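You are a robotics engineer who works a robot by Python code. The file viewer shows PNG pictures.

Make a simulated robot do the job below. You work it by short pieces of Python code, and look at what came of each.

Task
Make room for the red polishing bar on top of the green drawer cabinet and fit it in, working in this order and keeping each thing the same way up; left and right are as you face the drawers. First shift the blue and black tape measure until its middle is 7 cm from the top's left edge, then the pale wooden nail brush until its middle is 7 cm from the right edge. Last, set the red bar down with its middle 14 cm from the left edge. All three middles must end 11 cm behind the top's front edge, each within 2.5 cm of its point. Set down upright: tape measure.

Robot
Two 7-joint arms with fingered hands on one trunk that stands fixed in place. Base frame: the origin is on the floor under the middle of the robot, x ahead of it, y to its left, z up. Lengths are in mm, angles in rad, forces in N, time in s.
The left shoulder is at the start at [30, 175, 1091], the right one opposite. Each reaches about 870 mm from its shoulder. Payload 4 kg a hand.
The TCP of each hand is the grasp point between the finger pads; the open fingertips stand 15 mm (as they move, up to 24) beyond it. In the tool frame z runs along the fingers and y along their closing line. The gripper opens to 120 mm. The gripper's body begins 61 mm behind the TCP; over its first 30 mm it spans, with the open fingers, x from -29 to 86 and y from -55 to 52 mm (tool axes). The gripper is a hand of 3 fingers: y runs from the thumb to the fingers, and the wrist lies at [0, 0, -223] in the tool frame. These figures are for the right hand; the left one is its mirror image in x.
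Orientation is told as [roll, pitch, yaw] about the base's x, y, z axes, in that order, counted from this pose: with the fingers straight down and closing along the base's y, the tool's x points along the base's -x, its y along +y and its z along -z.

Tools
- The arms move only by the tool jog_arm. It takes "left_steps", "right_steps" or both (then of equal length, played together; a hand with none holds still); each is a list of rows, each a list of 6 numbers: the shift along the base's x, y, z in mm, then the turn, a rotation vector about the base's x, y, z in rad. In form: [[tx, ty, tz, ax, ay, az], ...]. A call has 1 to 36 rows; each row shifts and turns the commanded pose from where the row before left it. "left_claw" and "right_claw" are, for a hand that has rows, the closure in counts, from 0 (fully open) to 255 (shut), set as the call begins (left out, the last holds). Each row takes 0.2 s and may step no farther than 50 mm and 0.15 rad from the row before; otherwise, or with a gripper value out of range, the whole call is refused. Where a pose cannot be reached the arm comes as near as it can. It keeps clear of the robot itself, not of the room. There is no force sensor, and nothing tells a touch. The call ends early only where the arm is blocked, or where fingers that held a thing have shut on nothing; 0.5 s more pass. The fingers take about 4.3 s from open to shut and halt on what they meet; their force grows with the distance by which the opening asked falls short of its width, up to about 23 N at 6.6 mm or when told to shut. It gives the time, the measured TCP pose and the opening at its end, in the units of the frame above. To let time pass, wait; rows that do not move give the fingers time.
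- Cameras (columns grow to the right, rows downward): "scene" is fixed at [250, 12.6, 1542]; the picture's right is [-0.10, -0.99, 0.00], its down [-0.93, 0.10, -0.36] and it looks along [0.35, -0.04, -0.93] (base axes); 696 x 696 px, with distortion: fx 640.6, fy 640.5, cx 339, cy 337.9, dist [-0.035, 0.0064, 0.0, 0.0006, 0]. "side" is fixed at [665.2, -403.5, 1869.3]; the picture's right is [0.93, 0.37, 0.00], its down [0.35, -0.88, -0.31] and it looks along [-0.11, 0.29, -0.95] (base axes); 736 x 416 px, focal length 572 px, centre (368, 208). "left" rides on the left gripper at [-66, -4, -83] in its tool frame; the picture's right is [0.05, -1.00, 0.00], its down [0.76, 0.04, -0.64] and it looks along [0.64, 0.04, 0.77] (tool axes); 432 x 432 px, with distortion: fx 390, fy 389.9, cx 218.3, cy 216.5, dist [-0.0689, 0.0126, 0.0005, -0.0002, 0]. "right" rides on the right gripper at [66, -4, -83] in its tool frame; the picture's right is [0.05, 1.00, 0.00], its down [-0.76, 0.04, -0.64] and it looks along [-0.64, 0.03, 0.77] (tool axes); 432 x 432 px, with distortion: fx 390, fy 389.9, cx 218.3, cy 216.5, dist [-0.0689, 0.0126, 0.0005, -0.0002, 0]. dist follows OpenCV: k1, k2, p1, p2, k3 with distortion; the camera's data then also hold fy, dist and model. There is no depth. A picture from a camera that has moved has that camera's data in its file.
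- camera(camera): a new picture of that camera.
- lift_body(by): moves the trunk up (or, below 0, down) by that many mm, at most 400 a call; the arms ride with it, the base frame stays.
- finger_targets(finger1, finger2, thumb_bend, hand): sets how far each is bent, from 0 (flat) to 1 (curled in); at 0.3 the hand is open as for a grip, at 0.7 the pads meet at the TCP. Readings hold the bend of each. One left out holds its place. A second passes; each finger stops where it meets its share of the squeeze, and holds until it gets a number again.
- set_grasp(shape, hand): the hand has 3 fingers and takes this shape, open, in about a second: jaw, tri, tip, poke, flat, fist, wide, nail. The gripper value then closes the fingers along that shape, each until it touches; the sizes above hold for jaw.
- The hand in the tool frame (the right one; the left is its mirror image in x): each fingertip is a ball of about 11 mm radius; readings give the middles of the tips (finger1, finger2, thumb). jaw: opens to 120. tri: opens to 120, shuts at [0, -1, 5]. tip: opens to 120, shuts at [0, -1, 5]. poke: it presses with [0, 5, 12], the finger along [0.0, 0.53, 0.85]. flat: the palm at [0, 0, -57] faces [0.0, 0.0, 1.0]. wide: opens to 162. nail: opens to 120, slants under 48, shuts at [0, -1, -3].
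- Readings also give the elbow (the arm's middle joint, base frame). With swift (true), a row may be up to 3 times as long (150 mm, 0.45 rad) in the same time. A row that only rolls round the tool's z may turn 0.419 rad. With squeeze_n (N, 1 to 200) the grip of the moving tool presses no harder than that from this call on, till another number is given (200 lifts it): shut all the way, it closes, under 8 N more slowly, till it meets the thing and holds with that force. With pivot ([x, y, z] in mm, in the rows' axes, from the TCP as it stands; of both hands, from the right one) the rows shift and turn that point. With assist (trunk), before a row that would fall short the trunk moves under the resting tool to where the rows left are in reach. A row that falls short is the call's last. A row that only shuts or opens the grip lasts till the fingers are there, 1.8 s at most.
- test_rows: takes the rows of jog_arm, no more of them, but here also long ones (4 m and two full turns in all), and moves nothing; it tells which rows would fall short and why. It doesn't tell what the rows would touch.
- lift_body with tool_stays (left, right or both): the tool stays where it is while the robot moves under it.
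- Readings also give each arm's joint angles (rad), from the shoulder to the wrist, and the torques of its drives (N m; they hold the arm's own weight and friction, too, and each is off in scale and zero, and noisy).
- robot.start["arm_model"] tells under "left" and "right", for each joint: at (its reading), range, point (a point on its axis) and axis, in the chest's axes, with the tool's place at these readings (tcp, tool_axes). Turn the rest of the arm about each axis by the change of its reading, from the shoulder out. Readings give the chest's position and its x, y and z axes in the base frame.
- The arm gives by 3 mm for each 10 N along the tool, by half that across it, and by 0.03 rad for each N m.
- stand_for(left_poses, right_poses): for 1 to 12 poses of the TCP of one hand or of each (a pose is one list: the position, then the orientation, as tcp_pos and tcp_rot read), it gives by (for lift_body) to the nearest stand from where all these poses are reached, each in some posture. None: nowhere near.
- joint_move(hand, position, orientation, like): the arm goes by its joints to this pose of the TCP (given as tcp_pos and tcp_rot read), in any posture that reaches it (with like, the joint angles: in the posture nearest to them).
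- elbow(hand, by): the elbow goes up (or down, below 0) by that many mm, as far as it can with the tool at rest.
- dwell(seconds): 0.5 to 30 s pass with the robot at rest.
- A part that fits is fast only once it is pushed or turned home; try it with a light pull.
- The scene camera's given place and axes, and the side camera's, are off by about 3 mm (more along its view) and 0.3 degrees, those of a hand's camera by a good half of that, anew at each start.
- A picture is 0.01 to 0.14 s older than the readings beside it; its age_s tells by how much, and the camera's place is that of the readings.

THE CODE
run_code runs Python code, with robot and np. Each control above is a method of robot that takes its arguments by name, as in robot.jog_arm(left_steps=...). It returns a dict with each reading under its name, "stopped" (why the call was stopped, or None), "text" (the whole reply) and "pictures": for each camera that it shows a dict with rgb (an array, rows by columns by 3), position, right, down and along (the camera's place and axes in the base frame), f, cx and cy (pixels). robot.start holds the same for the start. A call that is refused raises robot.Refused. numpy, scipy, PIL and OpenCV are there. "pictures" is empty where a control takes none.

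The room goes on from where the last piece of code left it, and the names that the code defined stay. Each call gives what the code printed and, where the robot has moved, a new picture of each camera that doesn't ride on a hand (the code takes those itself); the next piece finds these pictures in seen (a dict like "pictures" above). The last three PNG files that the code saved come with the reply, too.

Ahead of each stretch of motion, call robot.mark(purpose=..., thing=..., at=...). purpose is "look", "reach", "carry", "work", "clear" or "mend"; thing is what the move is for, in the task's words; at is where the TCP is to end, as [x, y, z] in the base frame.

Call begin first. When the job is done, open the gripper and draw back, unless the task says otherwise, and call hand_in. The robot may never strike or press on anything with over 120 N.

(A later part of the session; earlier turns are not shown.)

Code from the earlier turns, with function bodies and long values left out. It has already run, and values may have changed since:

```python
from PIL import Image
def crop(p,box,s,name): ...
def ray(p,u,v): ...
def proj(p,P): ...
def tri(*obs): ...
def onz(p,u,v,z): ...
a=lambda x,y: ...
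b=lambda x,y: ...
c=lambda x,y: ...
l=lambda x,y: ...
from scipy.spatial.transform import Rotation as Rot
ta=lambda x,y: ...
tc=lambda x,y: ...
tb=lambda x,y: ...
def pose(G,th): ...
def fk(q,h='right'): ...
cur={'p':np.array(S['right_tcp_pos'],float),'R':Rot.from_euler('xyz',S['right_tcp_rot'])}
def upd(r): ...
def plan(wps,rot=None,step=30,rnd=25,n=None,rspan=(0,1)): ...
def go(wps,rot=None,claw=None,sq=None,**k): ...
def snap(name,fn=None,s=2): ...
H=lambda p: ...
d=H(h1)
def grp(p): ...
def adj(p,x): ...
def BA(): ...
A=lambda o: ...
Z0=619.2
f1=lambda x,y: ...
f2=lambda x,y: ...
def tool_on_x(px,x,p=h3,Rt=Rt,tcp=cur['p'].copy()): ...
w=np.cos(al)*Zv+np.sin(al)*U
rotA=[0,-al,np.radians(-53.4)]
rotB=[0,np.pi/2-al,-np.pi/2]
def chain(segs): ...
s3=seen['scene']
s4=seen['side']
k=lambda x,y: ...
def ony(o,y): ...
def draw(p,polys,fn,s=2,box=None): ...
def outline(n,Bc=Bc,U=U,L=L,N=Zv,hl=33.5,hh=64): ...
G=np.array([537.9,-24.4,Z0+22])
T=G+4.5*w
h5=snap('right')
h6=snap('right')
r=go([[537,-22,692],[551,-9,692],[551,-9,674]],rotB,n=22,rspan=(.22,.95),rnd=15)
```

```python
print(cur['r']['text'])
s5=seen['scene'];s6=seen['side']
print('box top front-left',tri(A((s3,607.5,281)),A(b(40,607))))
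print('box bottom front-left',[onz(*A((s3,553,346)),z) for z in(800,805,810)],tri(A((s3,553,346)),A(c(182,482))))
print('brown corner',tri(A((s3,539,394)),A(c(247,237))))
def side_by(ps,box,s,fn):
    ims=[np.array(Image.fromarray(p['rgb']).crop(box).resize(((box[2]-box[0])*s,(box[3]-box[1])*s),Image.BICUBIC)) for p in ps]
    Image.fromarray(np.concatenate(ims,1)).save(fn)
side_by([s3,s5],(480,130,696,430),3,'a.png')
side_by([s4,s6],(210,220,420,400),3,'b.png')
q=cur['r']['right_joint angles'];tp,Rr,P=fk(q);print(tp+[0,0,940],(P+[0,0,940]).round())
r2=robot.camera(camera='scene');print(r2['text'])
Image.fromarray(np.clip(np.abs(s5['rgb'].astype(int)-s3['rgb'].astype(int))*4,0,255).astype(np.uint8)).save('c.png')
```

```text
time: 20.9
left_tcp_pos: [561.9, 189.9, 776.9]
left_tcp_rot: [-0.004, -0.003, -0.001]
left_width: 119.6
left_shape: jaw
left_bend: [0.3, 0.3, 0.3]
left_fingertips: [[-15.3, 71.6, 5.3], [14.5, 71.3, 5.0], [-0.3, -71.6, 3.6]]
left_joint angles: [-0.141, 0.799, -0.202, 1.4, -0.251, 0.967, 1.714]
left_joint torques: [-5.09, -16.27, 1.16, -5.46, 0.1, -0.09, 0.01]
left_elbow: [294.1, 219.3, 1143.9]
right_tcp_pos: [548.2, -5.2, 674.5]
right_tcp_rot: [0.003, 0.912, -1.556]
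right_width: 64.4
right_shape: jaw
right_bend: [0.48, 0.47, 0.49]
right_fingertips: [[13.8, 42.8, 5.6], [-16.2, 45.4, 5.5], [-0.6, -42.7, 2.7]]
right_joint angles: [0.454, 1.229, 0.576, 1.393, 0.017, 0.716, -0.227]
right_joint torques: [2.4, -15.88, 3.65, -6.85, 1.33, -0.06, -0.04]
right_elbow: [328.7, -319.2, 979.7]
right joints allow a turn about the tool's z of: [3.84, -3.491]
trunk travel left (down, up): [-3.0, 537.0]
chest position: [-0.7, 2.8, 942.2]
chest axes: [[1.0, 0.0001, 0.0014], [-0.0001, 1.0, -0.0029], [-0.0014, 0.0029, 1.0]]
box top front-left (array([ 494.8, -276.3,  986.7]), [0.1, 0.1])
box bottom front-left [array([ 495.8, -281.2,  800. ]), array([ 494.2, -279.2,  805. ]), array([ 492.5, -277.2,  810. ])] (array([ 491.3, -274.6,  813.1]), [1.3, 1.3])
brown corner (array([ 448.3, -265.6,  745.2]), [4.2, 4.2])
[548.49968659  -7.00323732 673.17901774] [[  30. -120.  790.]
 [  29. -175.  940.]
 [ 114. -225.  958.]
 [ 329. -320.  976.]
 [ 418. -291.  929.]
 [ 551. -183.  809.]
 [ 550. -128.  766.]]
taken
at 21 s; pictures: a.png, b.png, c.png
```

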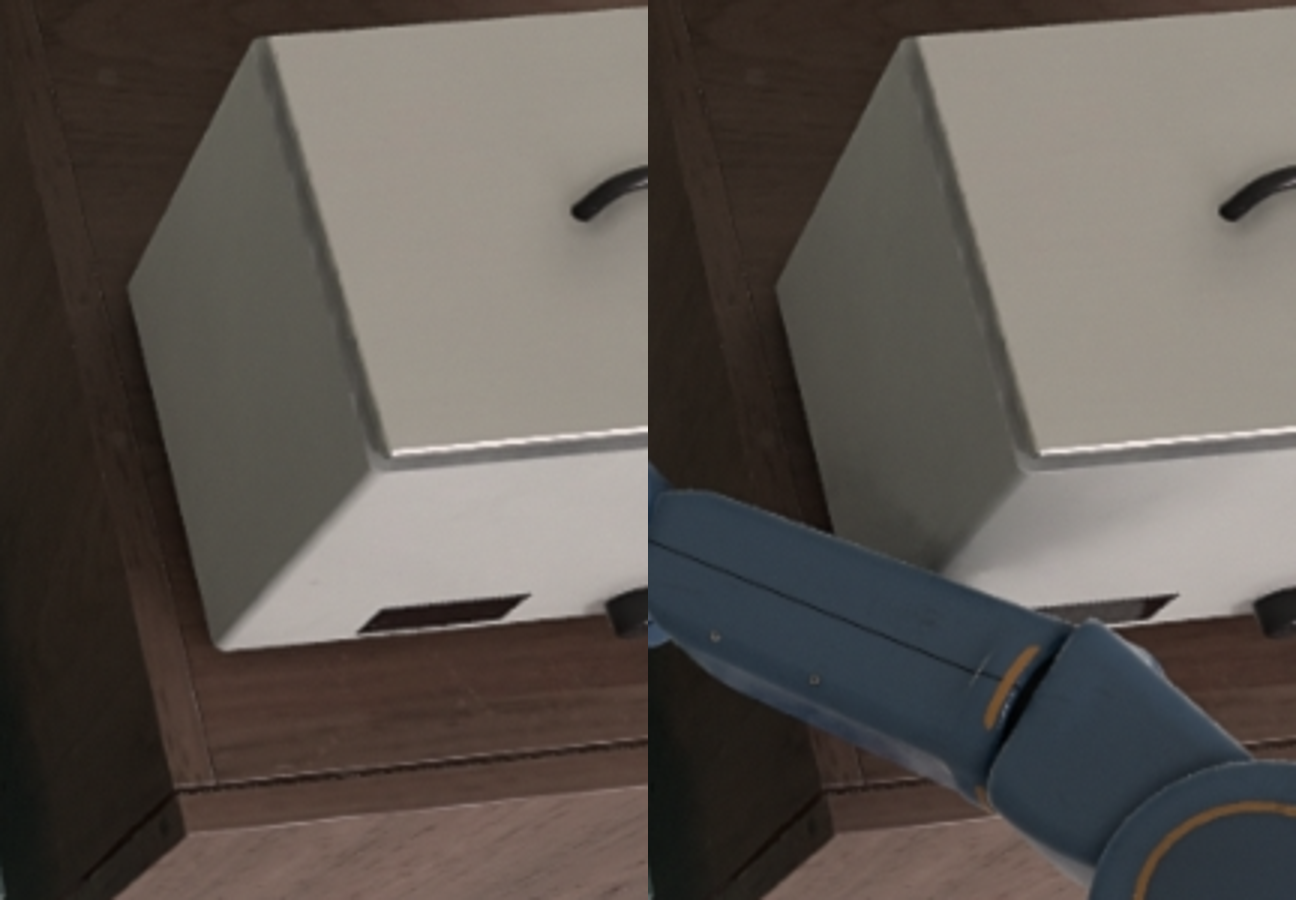

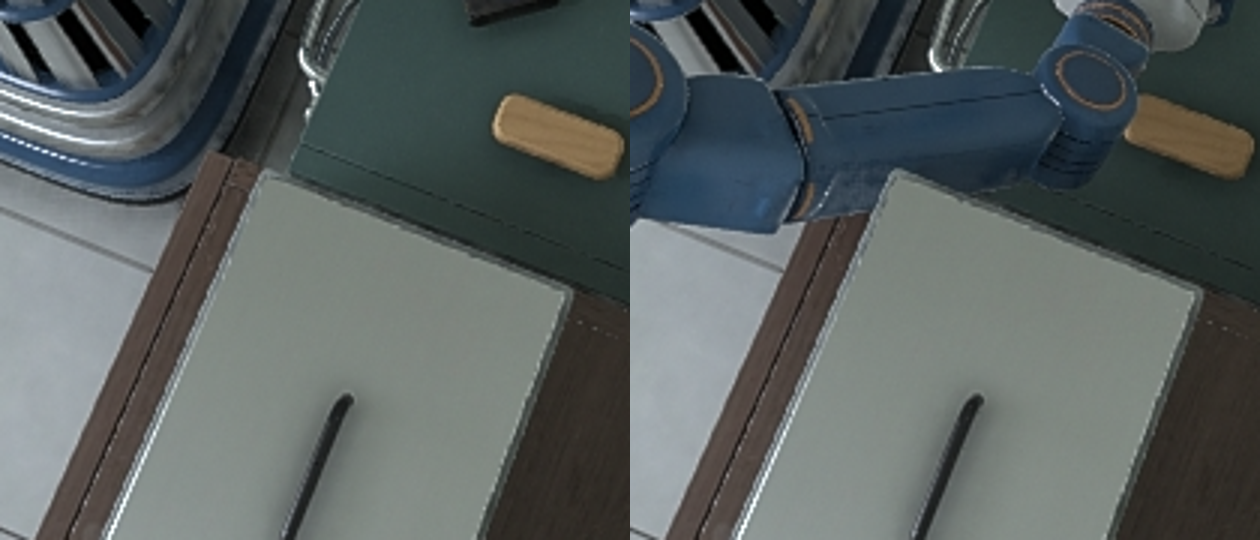

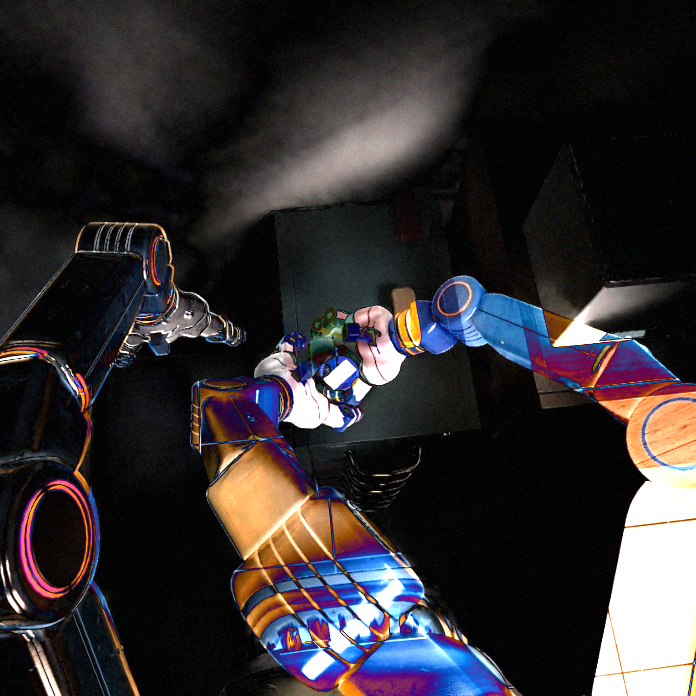

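```python
robot.mark(purpose='mend',thing='blue and black tape measure',at=[551,-9,674])
r=robot.elbow(hand='right',by=58);upd(r);print(r['right_joint torques'],r['chest axes'])
h8=snap('right','a.png')
```

```text
{'stopped': None, 'time': 22.2, 'right_tcp_pos': [549.6, -10.7, 671.7], 'right_tcp_rot': [-0.007, 0.912, -1.565], 'right_width': 64.4, 'right_fingertips': [[13.8, 42.8, 5.6], [-16.2, 45.4, 5.5], [-0.6, -42.7, 2.7]], 'right_joint angles': [0.14, 1.134, 0.051, 1.388, 0.716, 0.841, -0.667], 'right_elbow': [342.0, -252.9, 1027.8], 'chest position': [0.2, 0.8, 941.0]}
[-7.31, -18.22, 4.78, -5.76, 0.63, 0.57, 0.06] [[1.0, 0.0001, -0.0007], [-0.0001, 1.0, 0.0001], [0.0007, -0.0001, 1.0]]
at 22 s; pictures: scene, side, a.png
```

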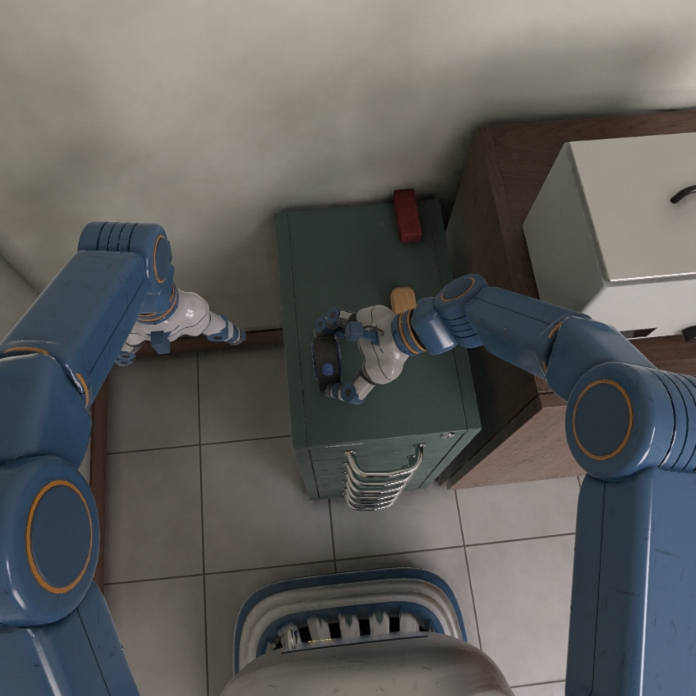

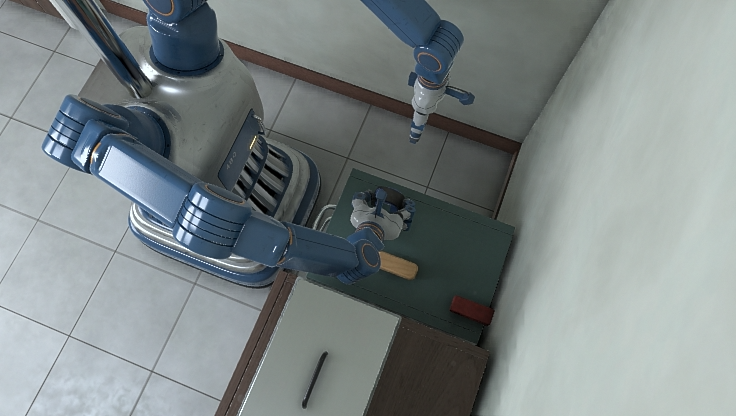

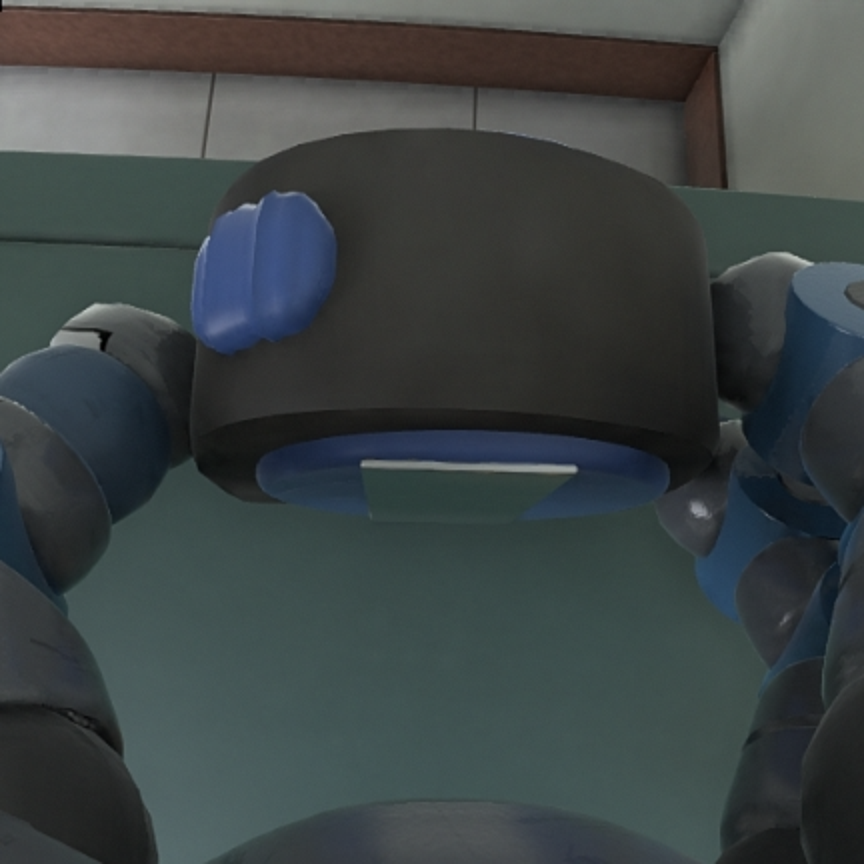

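```python
robot.mark(purpose='carry',thing='blue and black tape measure',at=[551,-9,649])
r=go([[551,-9,649]],rotB,n=5);print(r['right_joint torques'],r['chest axes'])
h9=snap('right','a.png')
```

```text
{'stopped': None, 'time': 23.5, 'right_tcp_pos': [551.2, -8.4, 653.1], 'right_tcp_rot': [0.007, 0.914, -1.566], 'right_width': 64.3, 'right_fingertips': [[14.3, 42.9, 4.8], [-14.2, 45.7, 4.3], [-0.6, -42.7, 2.7]], 'right_joint angles': [0.157, 1.182, 0.061, 1.358, 0.717, 0.82, -0.691], 'right_elbow': [349.0, -252.5, 1013.4], 'chest position': [-0.9, 0.3, 941.9]}
[-6.95, -15.52, 2.39, -4.88, -0.05, -0.41, -0.05] [[1.0, 0.0001, 0.0001], [-0.0001, 1.0, 0.0001], [-0.0001, -0.0001, 1.0]]
at 23 s; pictures: scene, side, a.png
```

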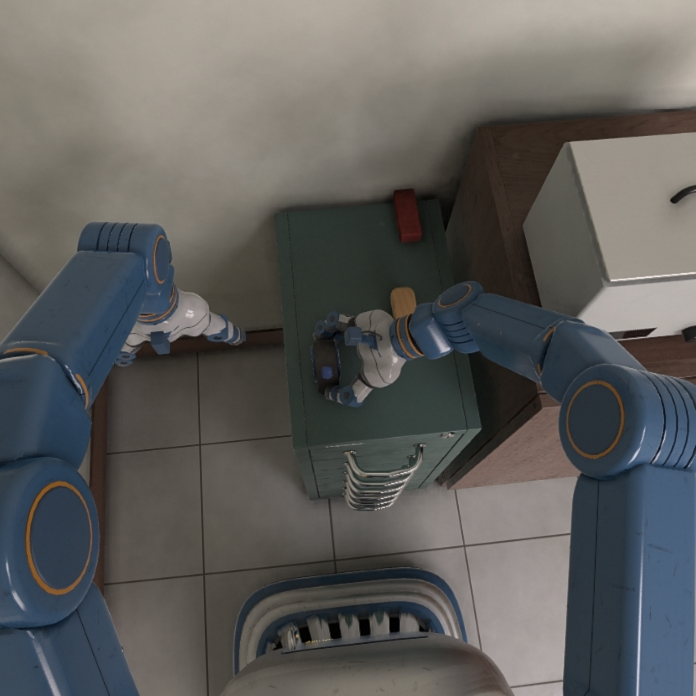

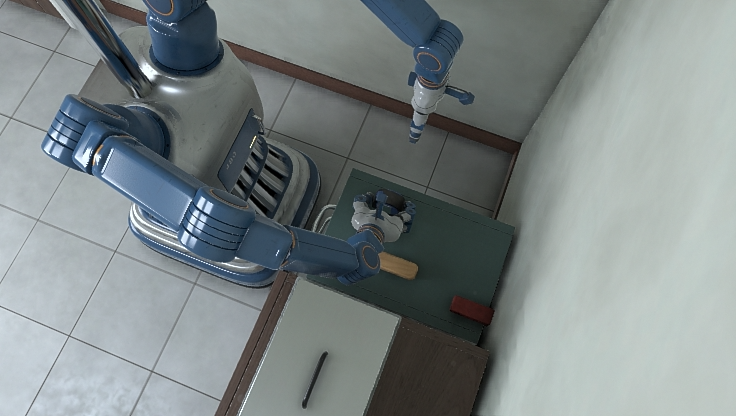

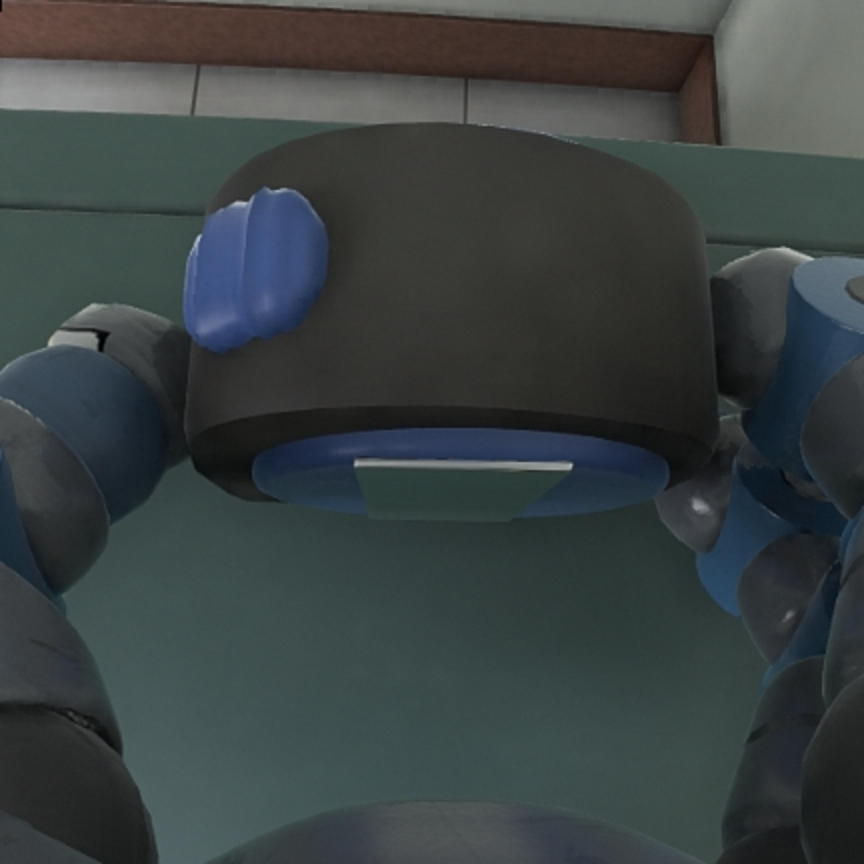

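```python
for nm,o in[('back',a(572,468)),('front',a(597,690)),('hb',d(293,410)),('hf',d(284,254)),('L',d(327,330)),('R',d(249,330))]:print(nm,onz(*A(o),653))
robot.mark(purpose='clear',thing='blue and black tape measure',at=[551,-25,735])
r=robot.jog_arm(right_steps=[[0]*6],right_claw=58);upd(r)
r=go([[551,-25,735]],[0,.6,-np.pi/2],step=22)
h10=snap('right','a.png')
```

```text
back [ 665.2 -129.   653. ]
front [ 573.3 -125.5  653. ]
hb [ 665.7 -127.2  653. ]
hf [ 575.2 -125.5  653. ]
L [ 615.2 -107.3  653. ]
R [ 616.8 -145.5  653. ]
{'stopped': None, 'time': 24.8, 'right_tcp_pos': [551.3, -8.9, 649.7], 'right_tcp_rot': [0.004, 0.908, -1.567], 'right_width': 92.0, 'right_fingertips': [[14.0, 56.4, 4.7], [-14.9, 56.9, 5.3], [-0.6, -59.1, 3.0]], 'right_joint angles': [0.154, 1.185, 0.058, 1.361, 0.716, 0.813, -0.689], 'right_elbow': [349.1, -251.3, 1011.3], 'chest position': [-0.0, -0.9, 941.1]}
{'stopped': None, 'time': 26.5, 'right_tcp_pos': [551.6, -25.6, 735.0], 'right_tcp_rot': [-0.001, 0.597, -1.578], 'right_width': 92.0, 'right_fingertips': [[14.9, 57.4, 5.2], [-14.9, 56.9, 5.3], [-0.6, -59.1, 3.0]], 'right_joint angles': [-0.136, 0.925, -0.164, 1.48, 0.538, 0.806, -0.344], 'right_elbow': [316.3, -205.3, 1115.4], 'chest position': [-0.1, -0.9, 941.1]}
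at 26 s; pictures: scene, side, a.png
```

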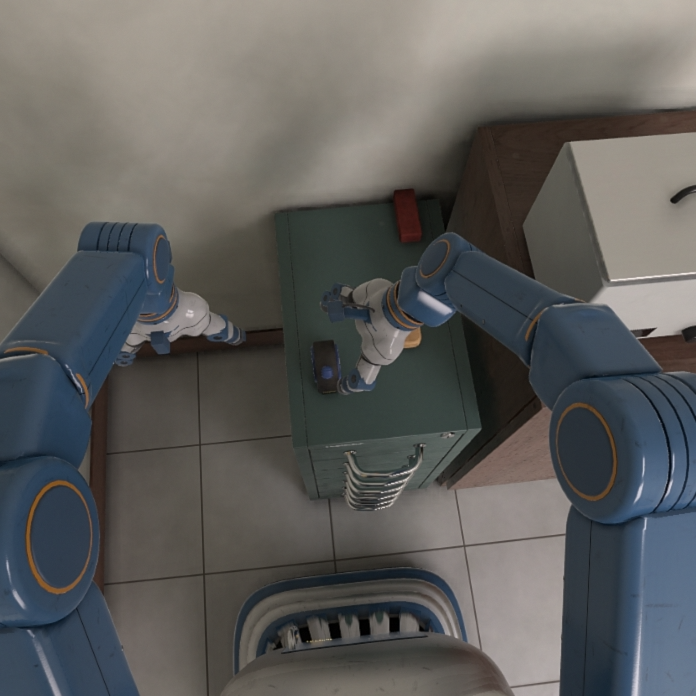

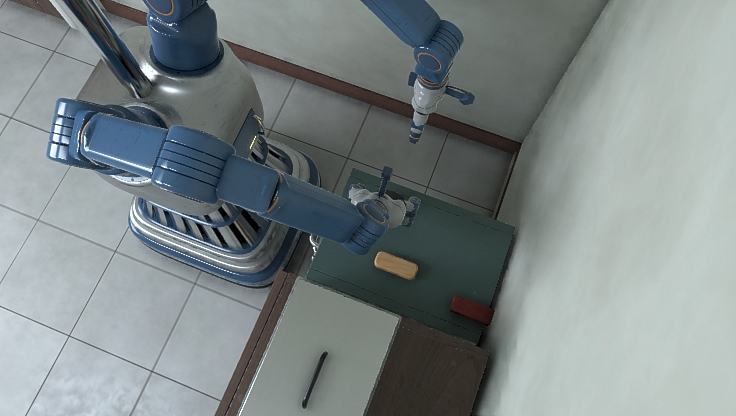

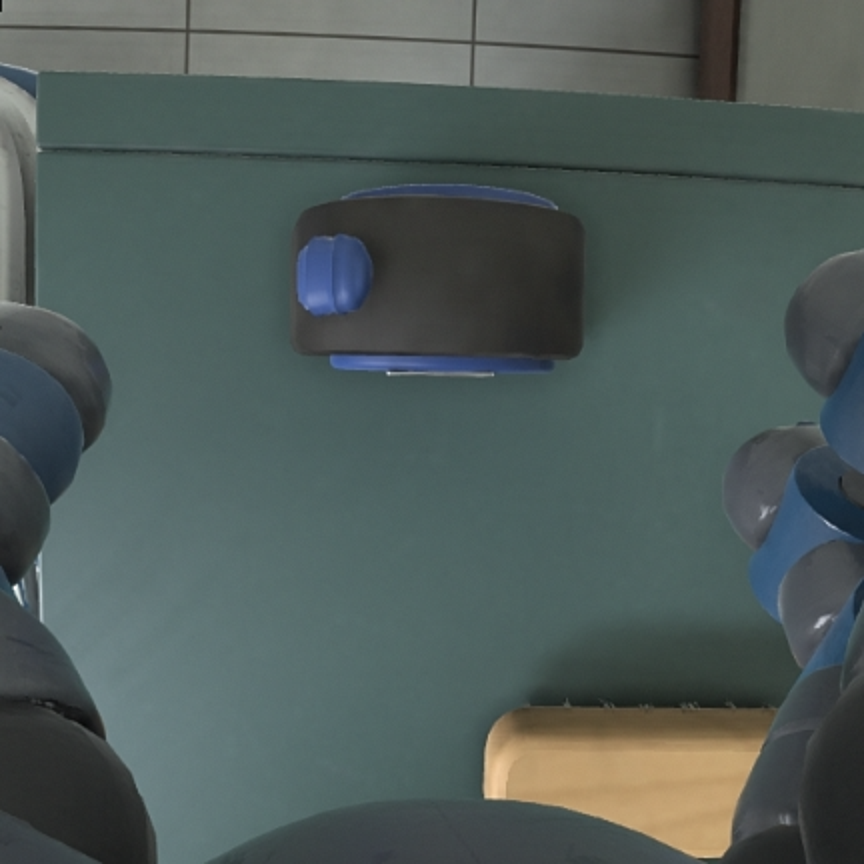

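```python
m=lambda x,y:A(H(h10)(x,y))
print('FL',onz(*m(38,71),Z0),'left edge',onz(*m(440,85),Z0),'front',onz(*m(37,290),Z0))
print('tape',[onz(*m(*q),Z0+32) for q in[(292,280),(584,290),(295,212),(292,354),(583,217),(581,358)]],onz(*m(440,376),Z0+55))
print('brush',onz(*m(484,780),648),onz(*m(650,708),638))
robot.mark(purpose='reach',thing='pale wooden nail brush',at=[620,-127,649])
r=go([[590,-100,735],[619.5,-126.5,700]],[0,0,-.025],claw=110,n=17)
print(r['right_joint torques'])
h11=snap('right','a.png')
```

```text
FL [443.   60.8 619.2] left edge [554.2  60.1 619.2] front [4.429e+02 5.000e-01 6.192e+02]
tape [array([519.5,   2.3, 651.2]), array([589.8,   2.4, 651.2]), array([519.9,  18.4, 651.2]), array([519.8, -15.3, 651.2]), array([588.8,  19.8, 651.2]), array([589.8, -14. , 651.2])] [554.7 -18.9 674.2]
brush [ 570.8 -125.4  648. ] [ 617.3 -109.5  638. ]
{'stopped': None, 'time': 30.3, 'right_tcp_pos': [619.4, -125.9, 699.9], 'right_tcp_rot': [0.001, -0.001, -0.023], 'right_width': 68.1, 'right_fingertips': [[15.4, 44.9, 4.3], [-15.3, 45.9, 5.4], [0.5, -45.2, 3.2]], 'right_joint angles': [-0.178, 1.14, -0.229, 1.044, -0.168, 1.0, -1.377], 'right_elbow': [345.8, -165.3, 1056.2], 'chest position': [-0.0, -0.9, 940.9]}
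[-8.15, -19.27, 1.36, -7.16, -0.15, -0.27, 0.08]
at 30 s; pictures: scene, side, a.png
```

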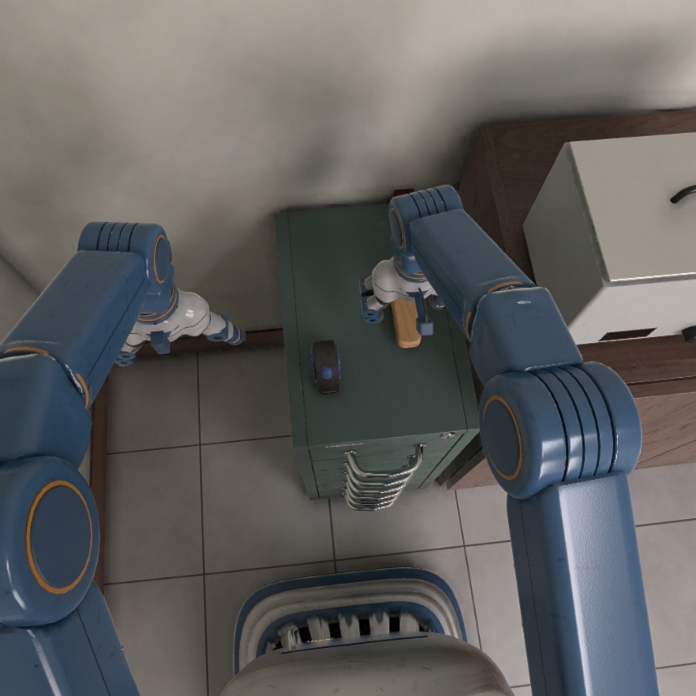

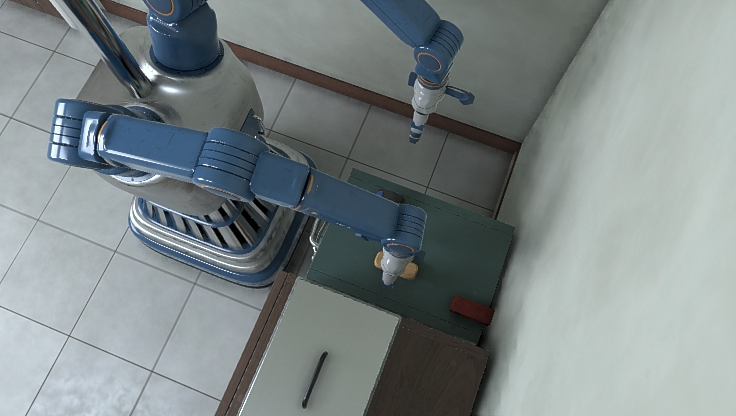

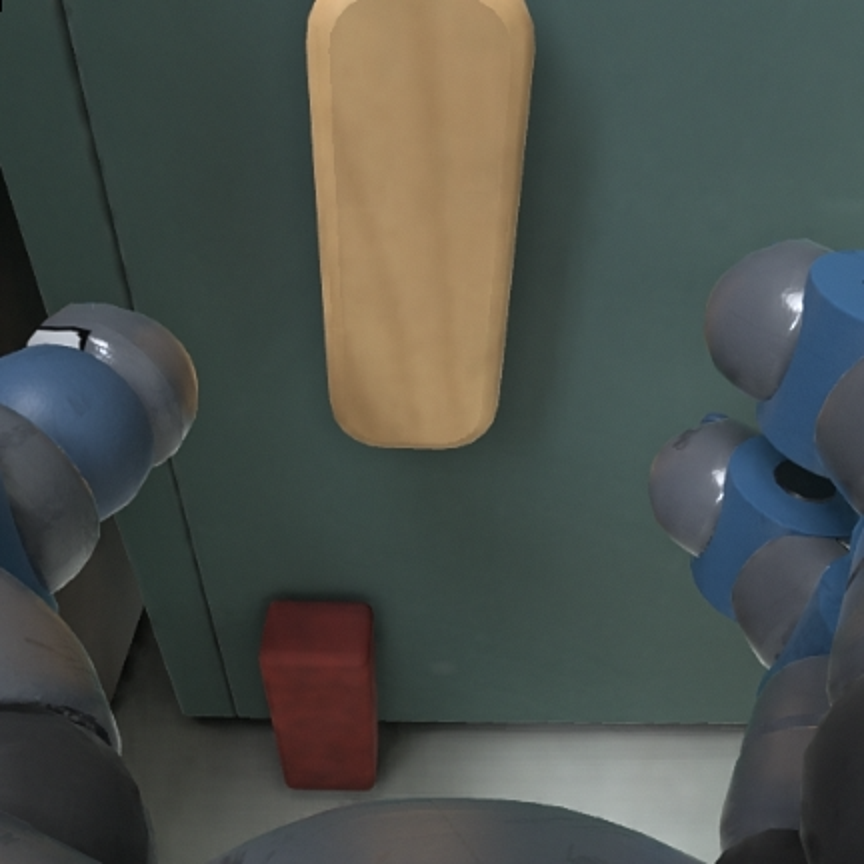

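```python
n_=lambda x,y:A(H(h11)(x,y))
E=[onz(*n_(*q),648) for q in[(307,45),(535,48),(330,400),(499,400),(415,449)]];print(E)
print('spot',tri(n_(441,668),A(d(329,539)),A(a(487,213)),A(b(925,687))))
print('bar',[onz(*n_(*q),Z0+1.5) for q in[(270,602),(372,603)]],[onz(*n_(*q),643) for q in[(260,655),(376,658),(286,787),(376,788)]])
yb=np.mean([p[1] for p in E[:4]]);print(yb)
assert abs(yb+127)<4
robot.mark(purpose='reach',thing='pale wooden nail brush',at=[619,round(yb),648])
r=go([[619,yb,648]],[0,0,-.025],step=15)
h12=snap('right','a.png')
```

```text
[array([ 585.1, -146.2,  648. ]), array([ 584.6, -109.6,  648. ]), array([ 657.3, -146.5,  648. ]), array([ 656.4, -109.7,  648. ]), array([ 671.1, -127.8,  648. ])]
spot (array([ 799.9, -116. ,  621.9]), [1.4, 0.6, 0.7, 1.2])
bar [array([ 764.5, -175.7,  620.7]), array([ 764. , -141.6,  620.7])] [array([ 762. , -175.1,  643. ]), array([ 762.5, -139.1,  643. ]), array([ 851.8, -176.1,  643. ]), array([ 851.3, -141.1,  643. ])]
-127.99999999999999
{'stopped': None, 'time': 31.7, 'right_tcp_pos': [618.2, -126.8, 647.6], 'right_tcp_rot': [0.0, 0.001, -0.024], 'right_width': 68.1, 'right_fingertips': [[15.4, 44.9, 4.3], [-15.3, 45.9, 5.4], [0.5, -45.2, 3.2]], 'right_joint angles': [-0.141, 1.234, -0.223, 1.018, -0.175, 0.93, -1.377], 'right_elbow': [355.5, -165.5, 1025.2], 'chest position': [-0.1, -0.9, 941.0]}
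at 32 s; pictures: scene, side, a.png
```

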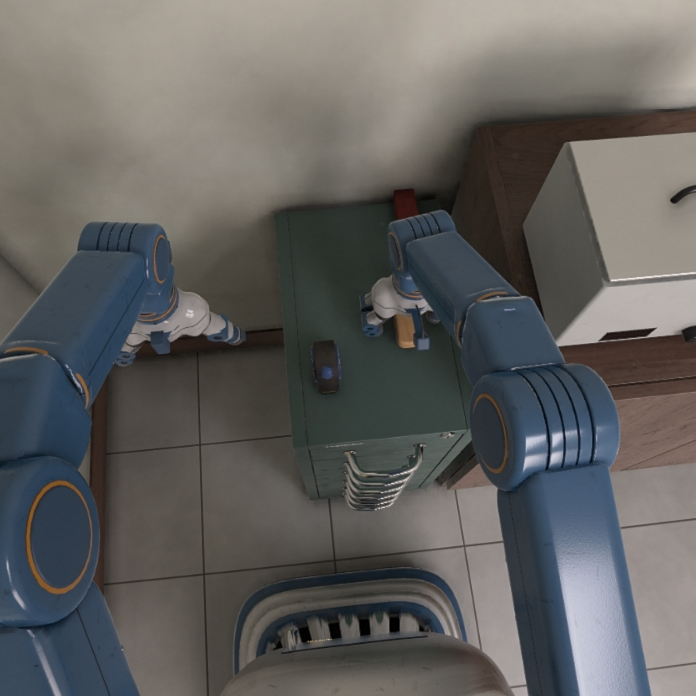

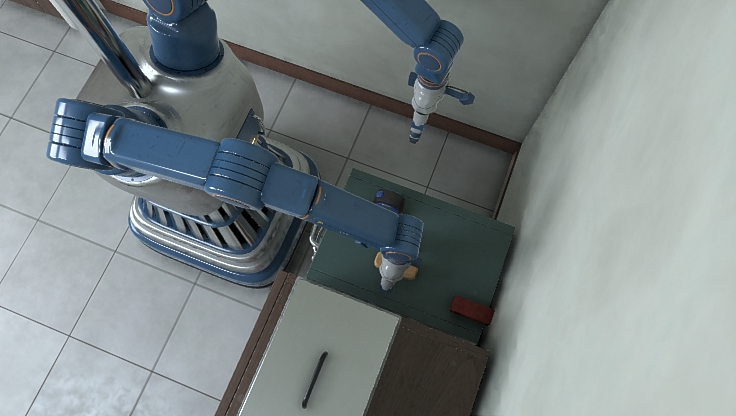

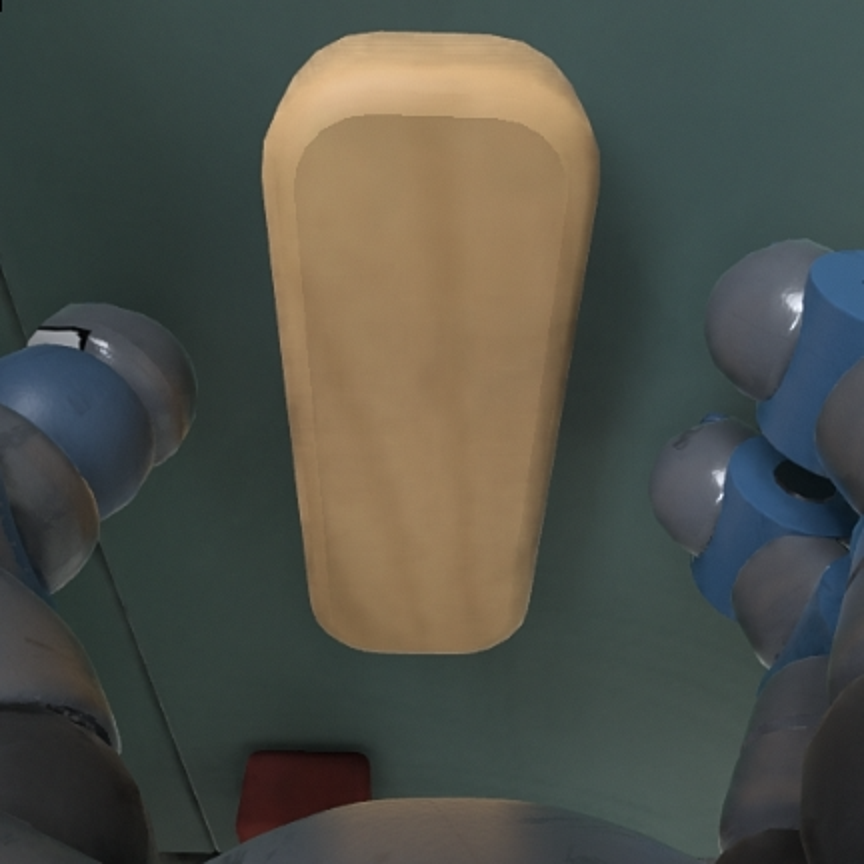

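```python
r=robot.jog_arm(right_steps=[[0]*6],right_claw=205,squeeze_n=12);upd(r)
h13=snap('right','a.png');p13=cur['p'].copy();R13=cur['R'].as_matrix()@np.diag([-1,1,-1])
```

```text
{'stopped': None, 'time': 33.2, 'right_tcp_pos': [618.3, -126.6, 647.6], 'right_tcp_rot': [0.0, 0.001, -0.024], 'right_width': 32.7, 'right_fingertips': [[14.8, 26.1, 5.4], [-15.2, 26.8, 5.3], [0.2, -26.8, 3.9]], 'right_joint angles': [-0.141, 1.234, -0.223, 1.016, -0.175, 0.93, -1.377], 'right_elbow': [355.5, -165.5, 1025.2], 'chest position': [-0.0, -0.9, 940.9]}
at 33 s; pictures: scene, side, a.png
```

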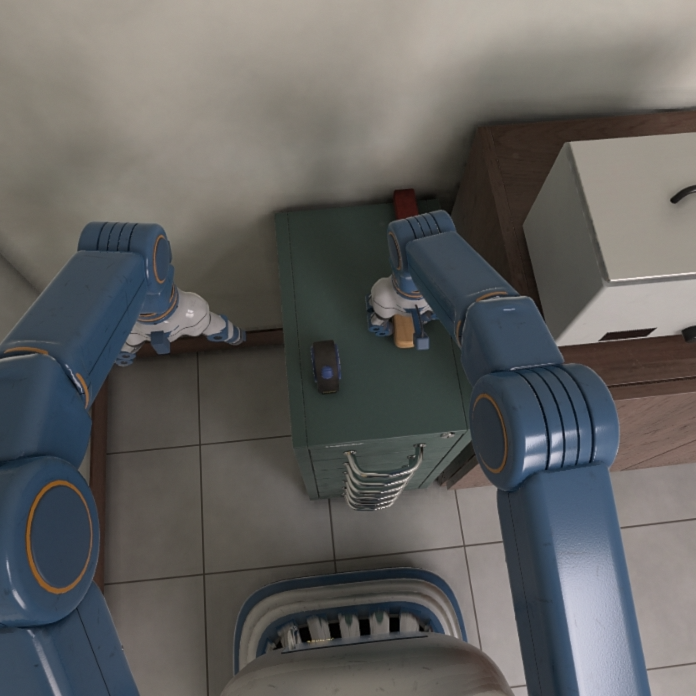

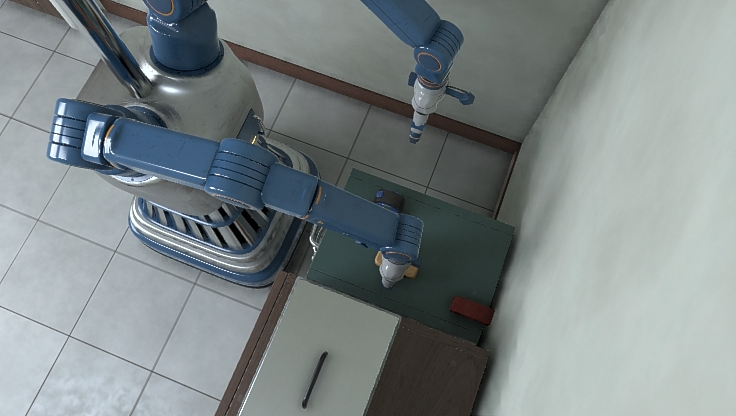

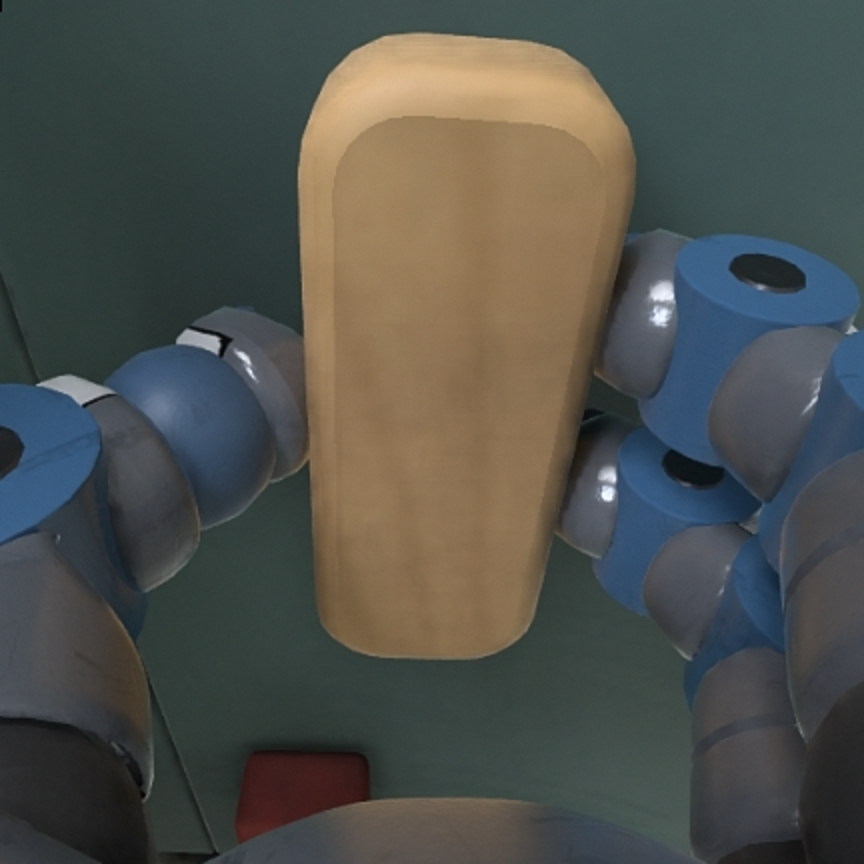

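```python
print([tool_on_x(px,x,h13,R13,p13) for px,x in[((767,272),26),((858,295),25),((822,380),26),((101,440),12),((105,385),0)]])
o_=lambda x,y:A(H(h13)(x,y))
print([onz(*o_(*q),648) for q in[(299,170),(635,180),(316,600),(536,610),(425,659),(465,68)]])
robot.mark(purpose='carry',thing='pale wooden nail brush',at=[551,-155,648])
r=go([[618.3,-126.6,675],[551,-155.5,675],[551,-155.5,647.6]],[0,0,0],n=12,rnd=18);print(r['right_joint torques'])
h14=snap('right','a.png')
```

```text
[array([26. , 36.2, -5.4]), array([25. , 46.5, -7.6]), array([ 26. ,  34.5, -26.2]), array([ 12. , -35.3, -22.9]), array([  0. , -45.7,   2.2])]
[array([ 585. , -142.3,  648. ]), array([ 585.1, -105.5,  648. ]), array([ 659.3, -145.7,  648. ]), array([ 661.1, -108.1,  648. ]), array([ 676.1, -126.9,  648. ]), array([ 574. , -124.8,  648. ])]
{'stopped': None, 'time': 36.2, 'right_tcp_pos': [551.8, -156.4, 648.1], 'right_tcp_rot': [-0.002, -0.001, 0.002], 'right_width': 32.9, 'right_fingertips': [[15.9, 27.2, 4.5], [-15.2, 26.8, 5.3], [0.2, -26.8, 3.9]], 'right_joint angles': [-0.143, 1.028, -0.243, 1.456, -0.225, 0.688, -1.381], 'right_elbow': [333.0, -190.9, 1085.7], 'chest position': [-0.0, -0.9, 940.9]}
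[-7.16, -17.66, 1.32, -6.06, -0.14, -0.21, -0.01]
at 36 s; pictures: scene, side, a.png
```

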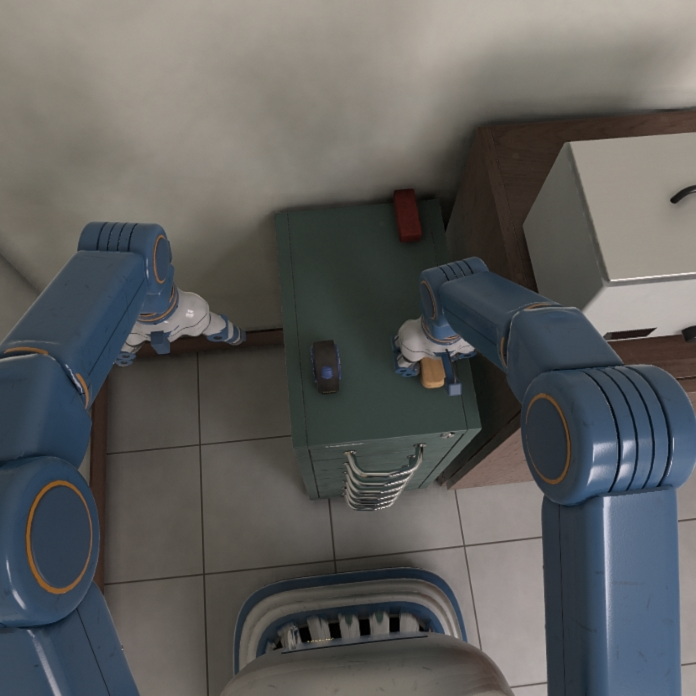

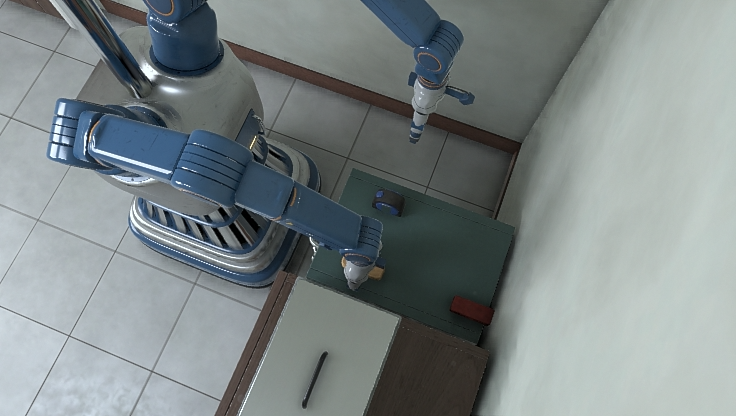

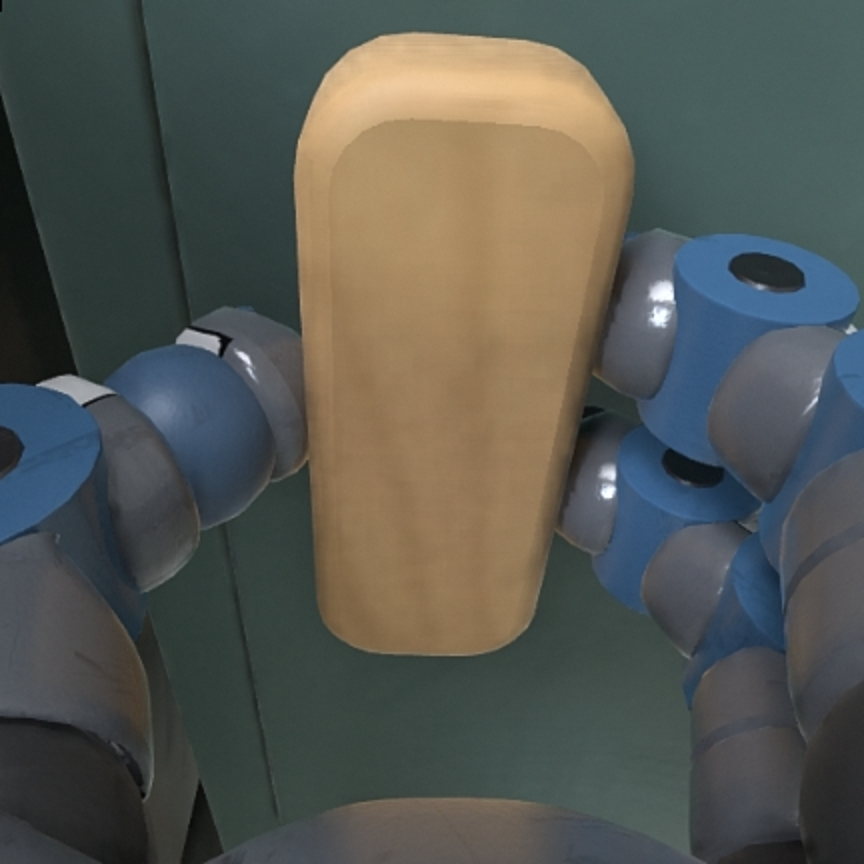

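```python
th=np.radians(34.5);ph=np.radians(5)
RC=Rot.from_rotvec([ph,0,0])*Rot.from_rotvec([0,-th,0]);rotC=RC.as_euler('xyz').tolist()
MC=RC.as_matrix()@np.diag([-1,1,-1])
tips=np.array([[15,27,5.2],[-15,26,5.2],[0,-27,3.8]])@MC.T;print(tips.round(1),rotC)
TC=np.array([784,-158,Z0+12.6-tips[0,2]]);print(TC,(TC+tips).round(1))
Wr=TC-223*MC[:,2];print('wrist',Wr,np.linalg.norm(Wr-[29.5,-176,941]))
TP=TC+[551-806,80.5,0]
rows=chain([([[551.8,-156.4,695],[700,-158,695],TC+[-25,0,42]],rotC,dict(n=10,rspan=(.2,.9))),([TC],rotC,dict(n=3))])
print(robot.test_rows(right_steps=rows)['text'])
rows=chain([([[551.8,-156.4,695],[700,-158,695],TC+[-25,0,42]],rotC,dict(n=10,rspan=(.2,.9))),([TC],rotC,dict(n=3)),([TC+[-8,0,35],[700,TP[1],695],TP+[0,0,50]],rotC,dict(n=15)),([TP],rotC,dict(n=3))])
print(robot.test_rows(right_steps=rows)['text'])
```

```text
[[ -9.4  28.  -10.4]
 [ 15.3  25.5   6.5]
 [  2.2 -26.6  -5.5]] [0.1057631822603561, -0.599525623660893, -0.059828993932961]
[ 784.         -158.          642.17970702] [[ 774.6 -130.   631.8]
 [ 799.3 -132.5  648.6]
 [ 786.2 -184.6  636.7]]
wrist [ 657.69140917 -174.01749461  825.26050817] 638.7675687183618
every row is in reach
right fingertips at the last pose, as now bent (base frame): [[772.0, -130.0, 632.0], [799.0, -132.0, 649.0], [785.0, -185.0, 637.0]]
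every row is in reach
right fingertips at the last pose, as now bent (base frame): [[518.0, -50.0, 632.0], [544.0, -51.0, 649.0], [530.0, -105.0, 637.0]]
at 36 s; pictures: scene, side
```

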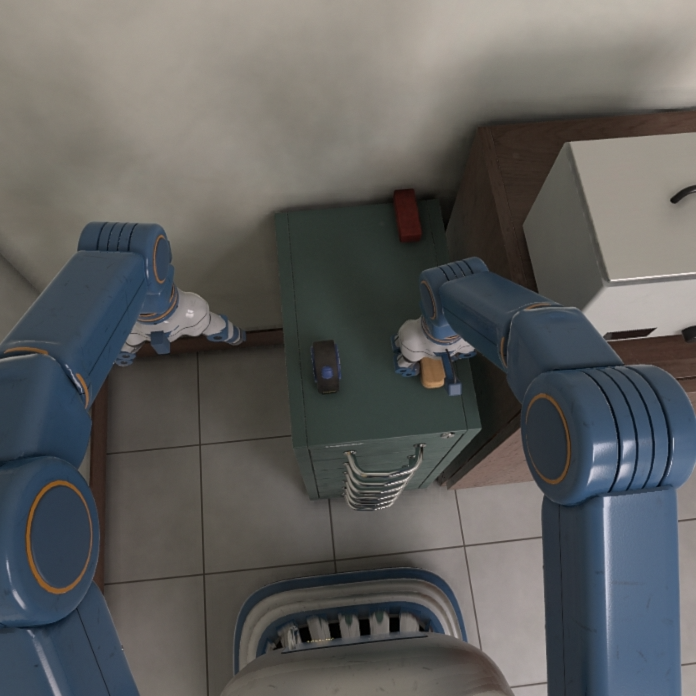

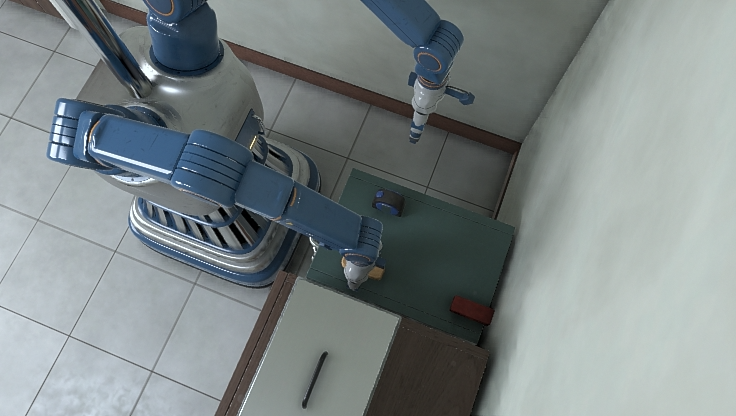

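```python
robot.mark(purpose='clear',thing='pale wooden nail brush',at=[552,-156,648])
r=robot.jog_arm(right_steps=[[0]*6],right_claw=130);upd(r)
robot.mark(purpose='reach',thing='red polishing bar',at=TC.round(0).tolist())
r=go([[551.8,-156.4,697],[700,-157,697],TC+[-25,0,38]],rotC,rspan=(.2,.9),step=26,rnd=22)
print(r['right_joint torques'],r['chest axes'])
h15=snap('right')
def box(x0,x1,y0,y1,z):return [[x0,y0,z],[x1,y0,z],[x1,y1,z],[x0,y1,z]]
draw(h15,[box(762,849,-175.3,-140,Z0),box(762,849,-175.3,-140,643.5)],'a.png')
```

```text
{'stopped': None, 'time': 37.6, 'right_tcp_pos': [552.1, -156.4, 647.7], 'right_tcp_rot': [-0.002, -0.001, 0.002], 'right_width': 57.9, 'right_fingertips': [[16.1, 40.6, 5.4], [-15.0, 40.1, 4.5], [-0.5, -41.2, 3.3]], 'right_joint angles': [-0.143, 1.03, -0.243, 1.454, -0.225, 0.688, -1.381], 'right_elbow': [333.0, -190.9, 1085.7], 'chest position': [-0.0, -0.9, 940.9]}
{'stopped': None, 'time': 40.6, 'right_tcp_pos': [756.6, -157.9, 679.2], 'right_tcp_rot': [0.107, -0.599, -0.062], 'right_width': 58.6, 'right_fingertips': [[16.1, 40.6, 5.4], [-15.0, 40.1, 4.5], [-0.5, -41.2, 3.3]], 'right_joint angles': [-0.017, 1.258, -0.14, 0.915, -0.257, 0.374, -1.422], 'right_elbow': [357.5, -198.6, 1004.7], 'chest position': [-0.0, -0.9, 941.0]}
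[-9.02, -19.31, 2.05, -8.21, -0.12, -0.86, 0.02] [[1.0, 0.0, -0.0005], [0.0, 1.0, 0.0], [0.0005, 0.0, 1.0]]
at 41 s; pictures: scene, side, a.png
```

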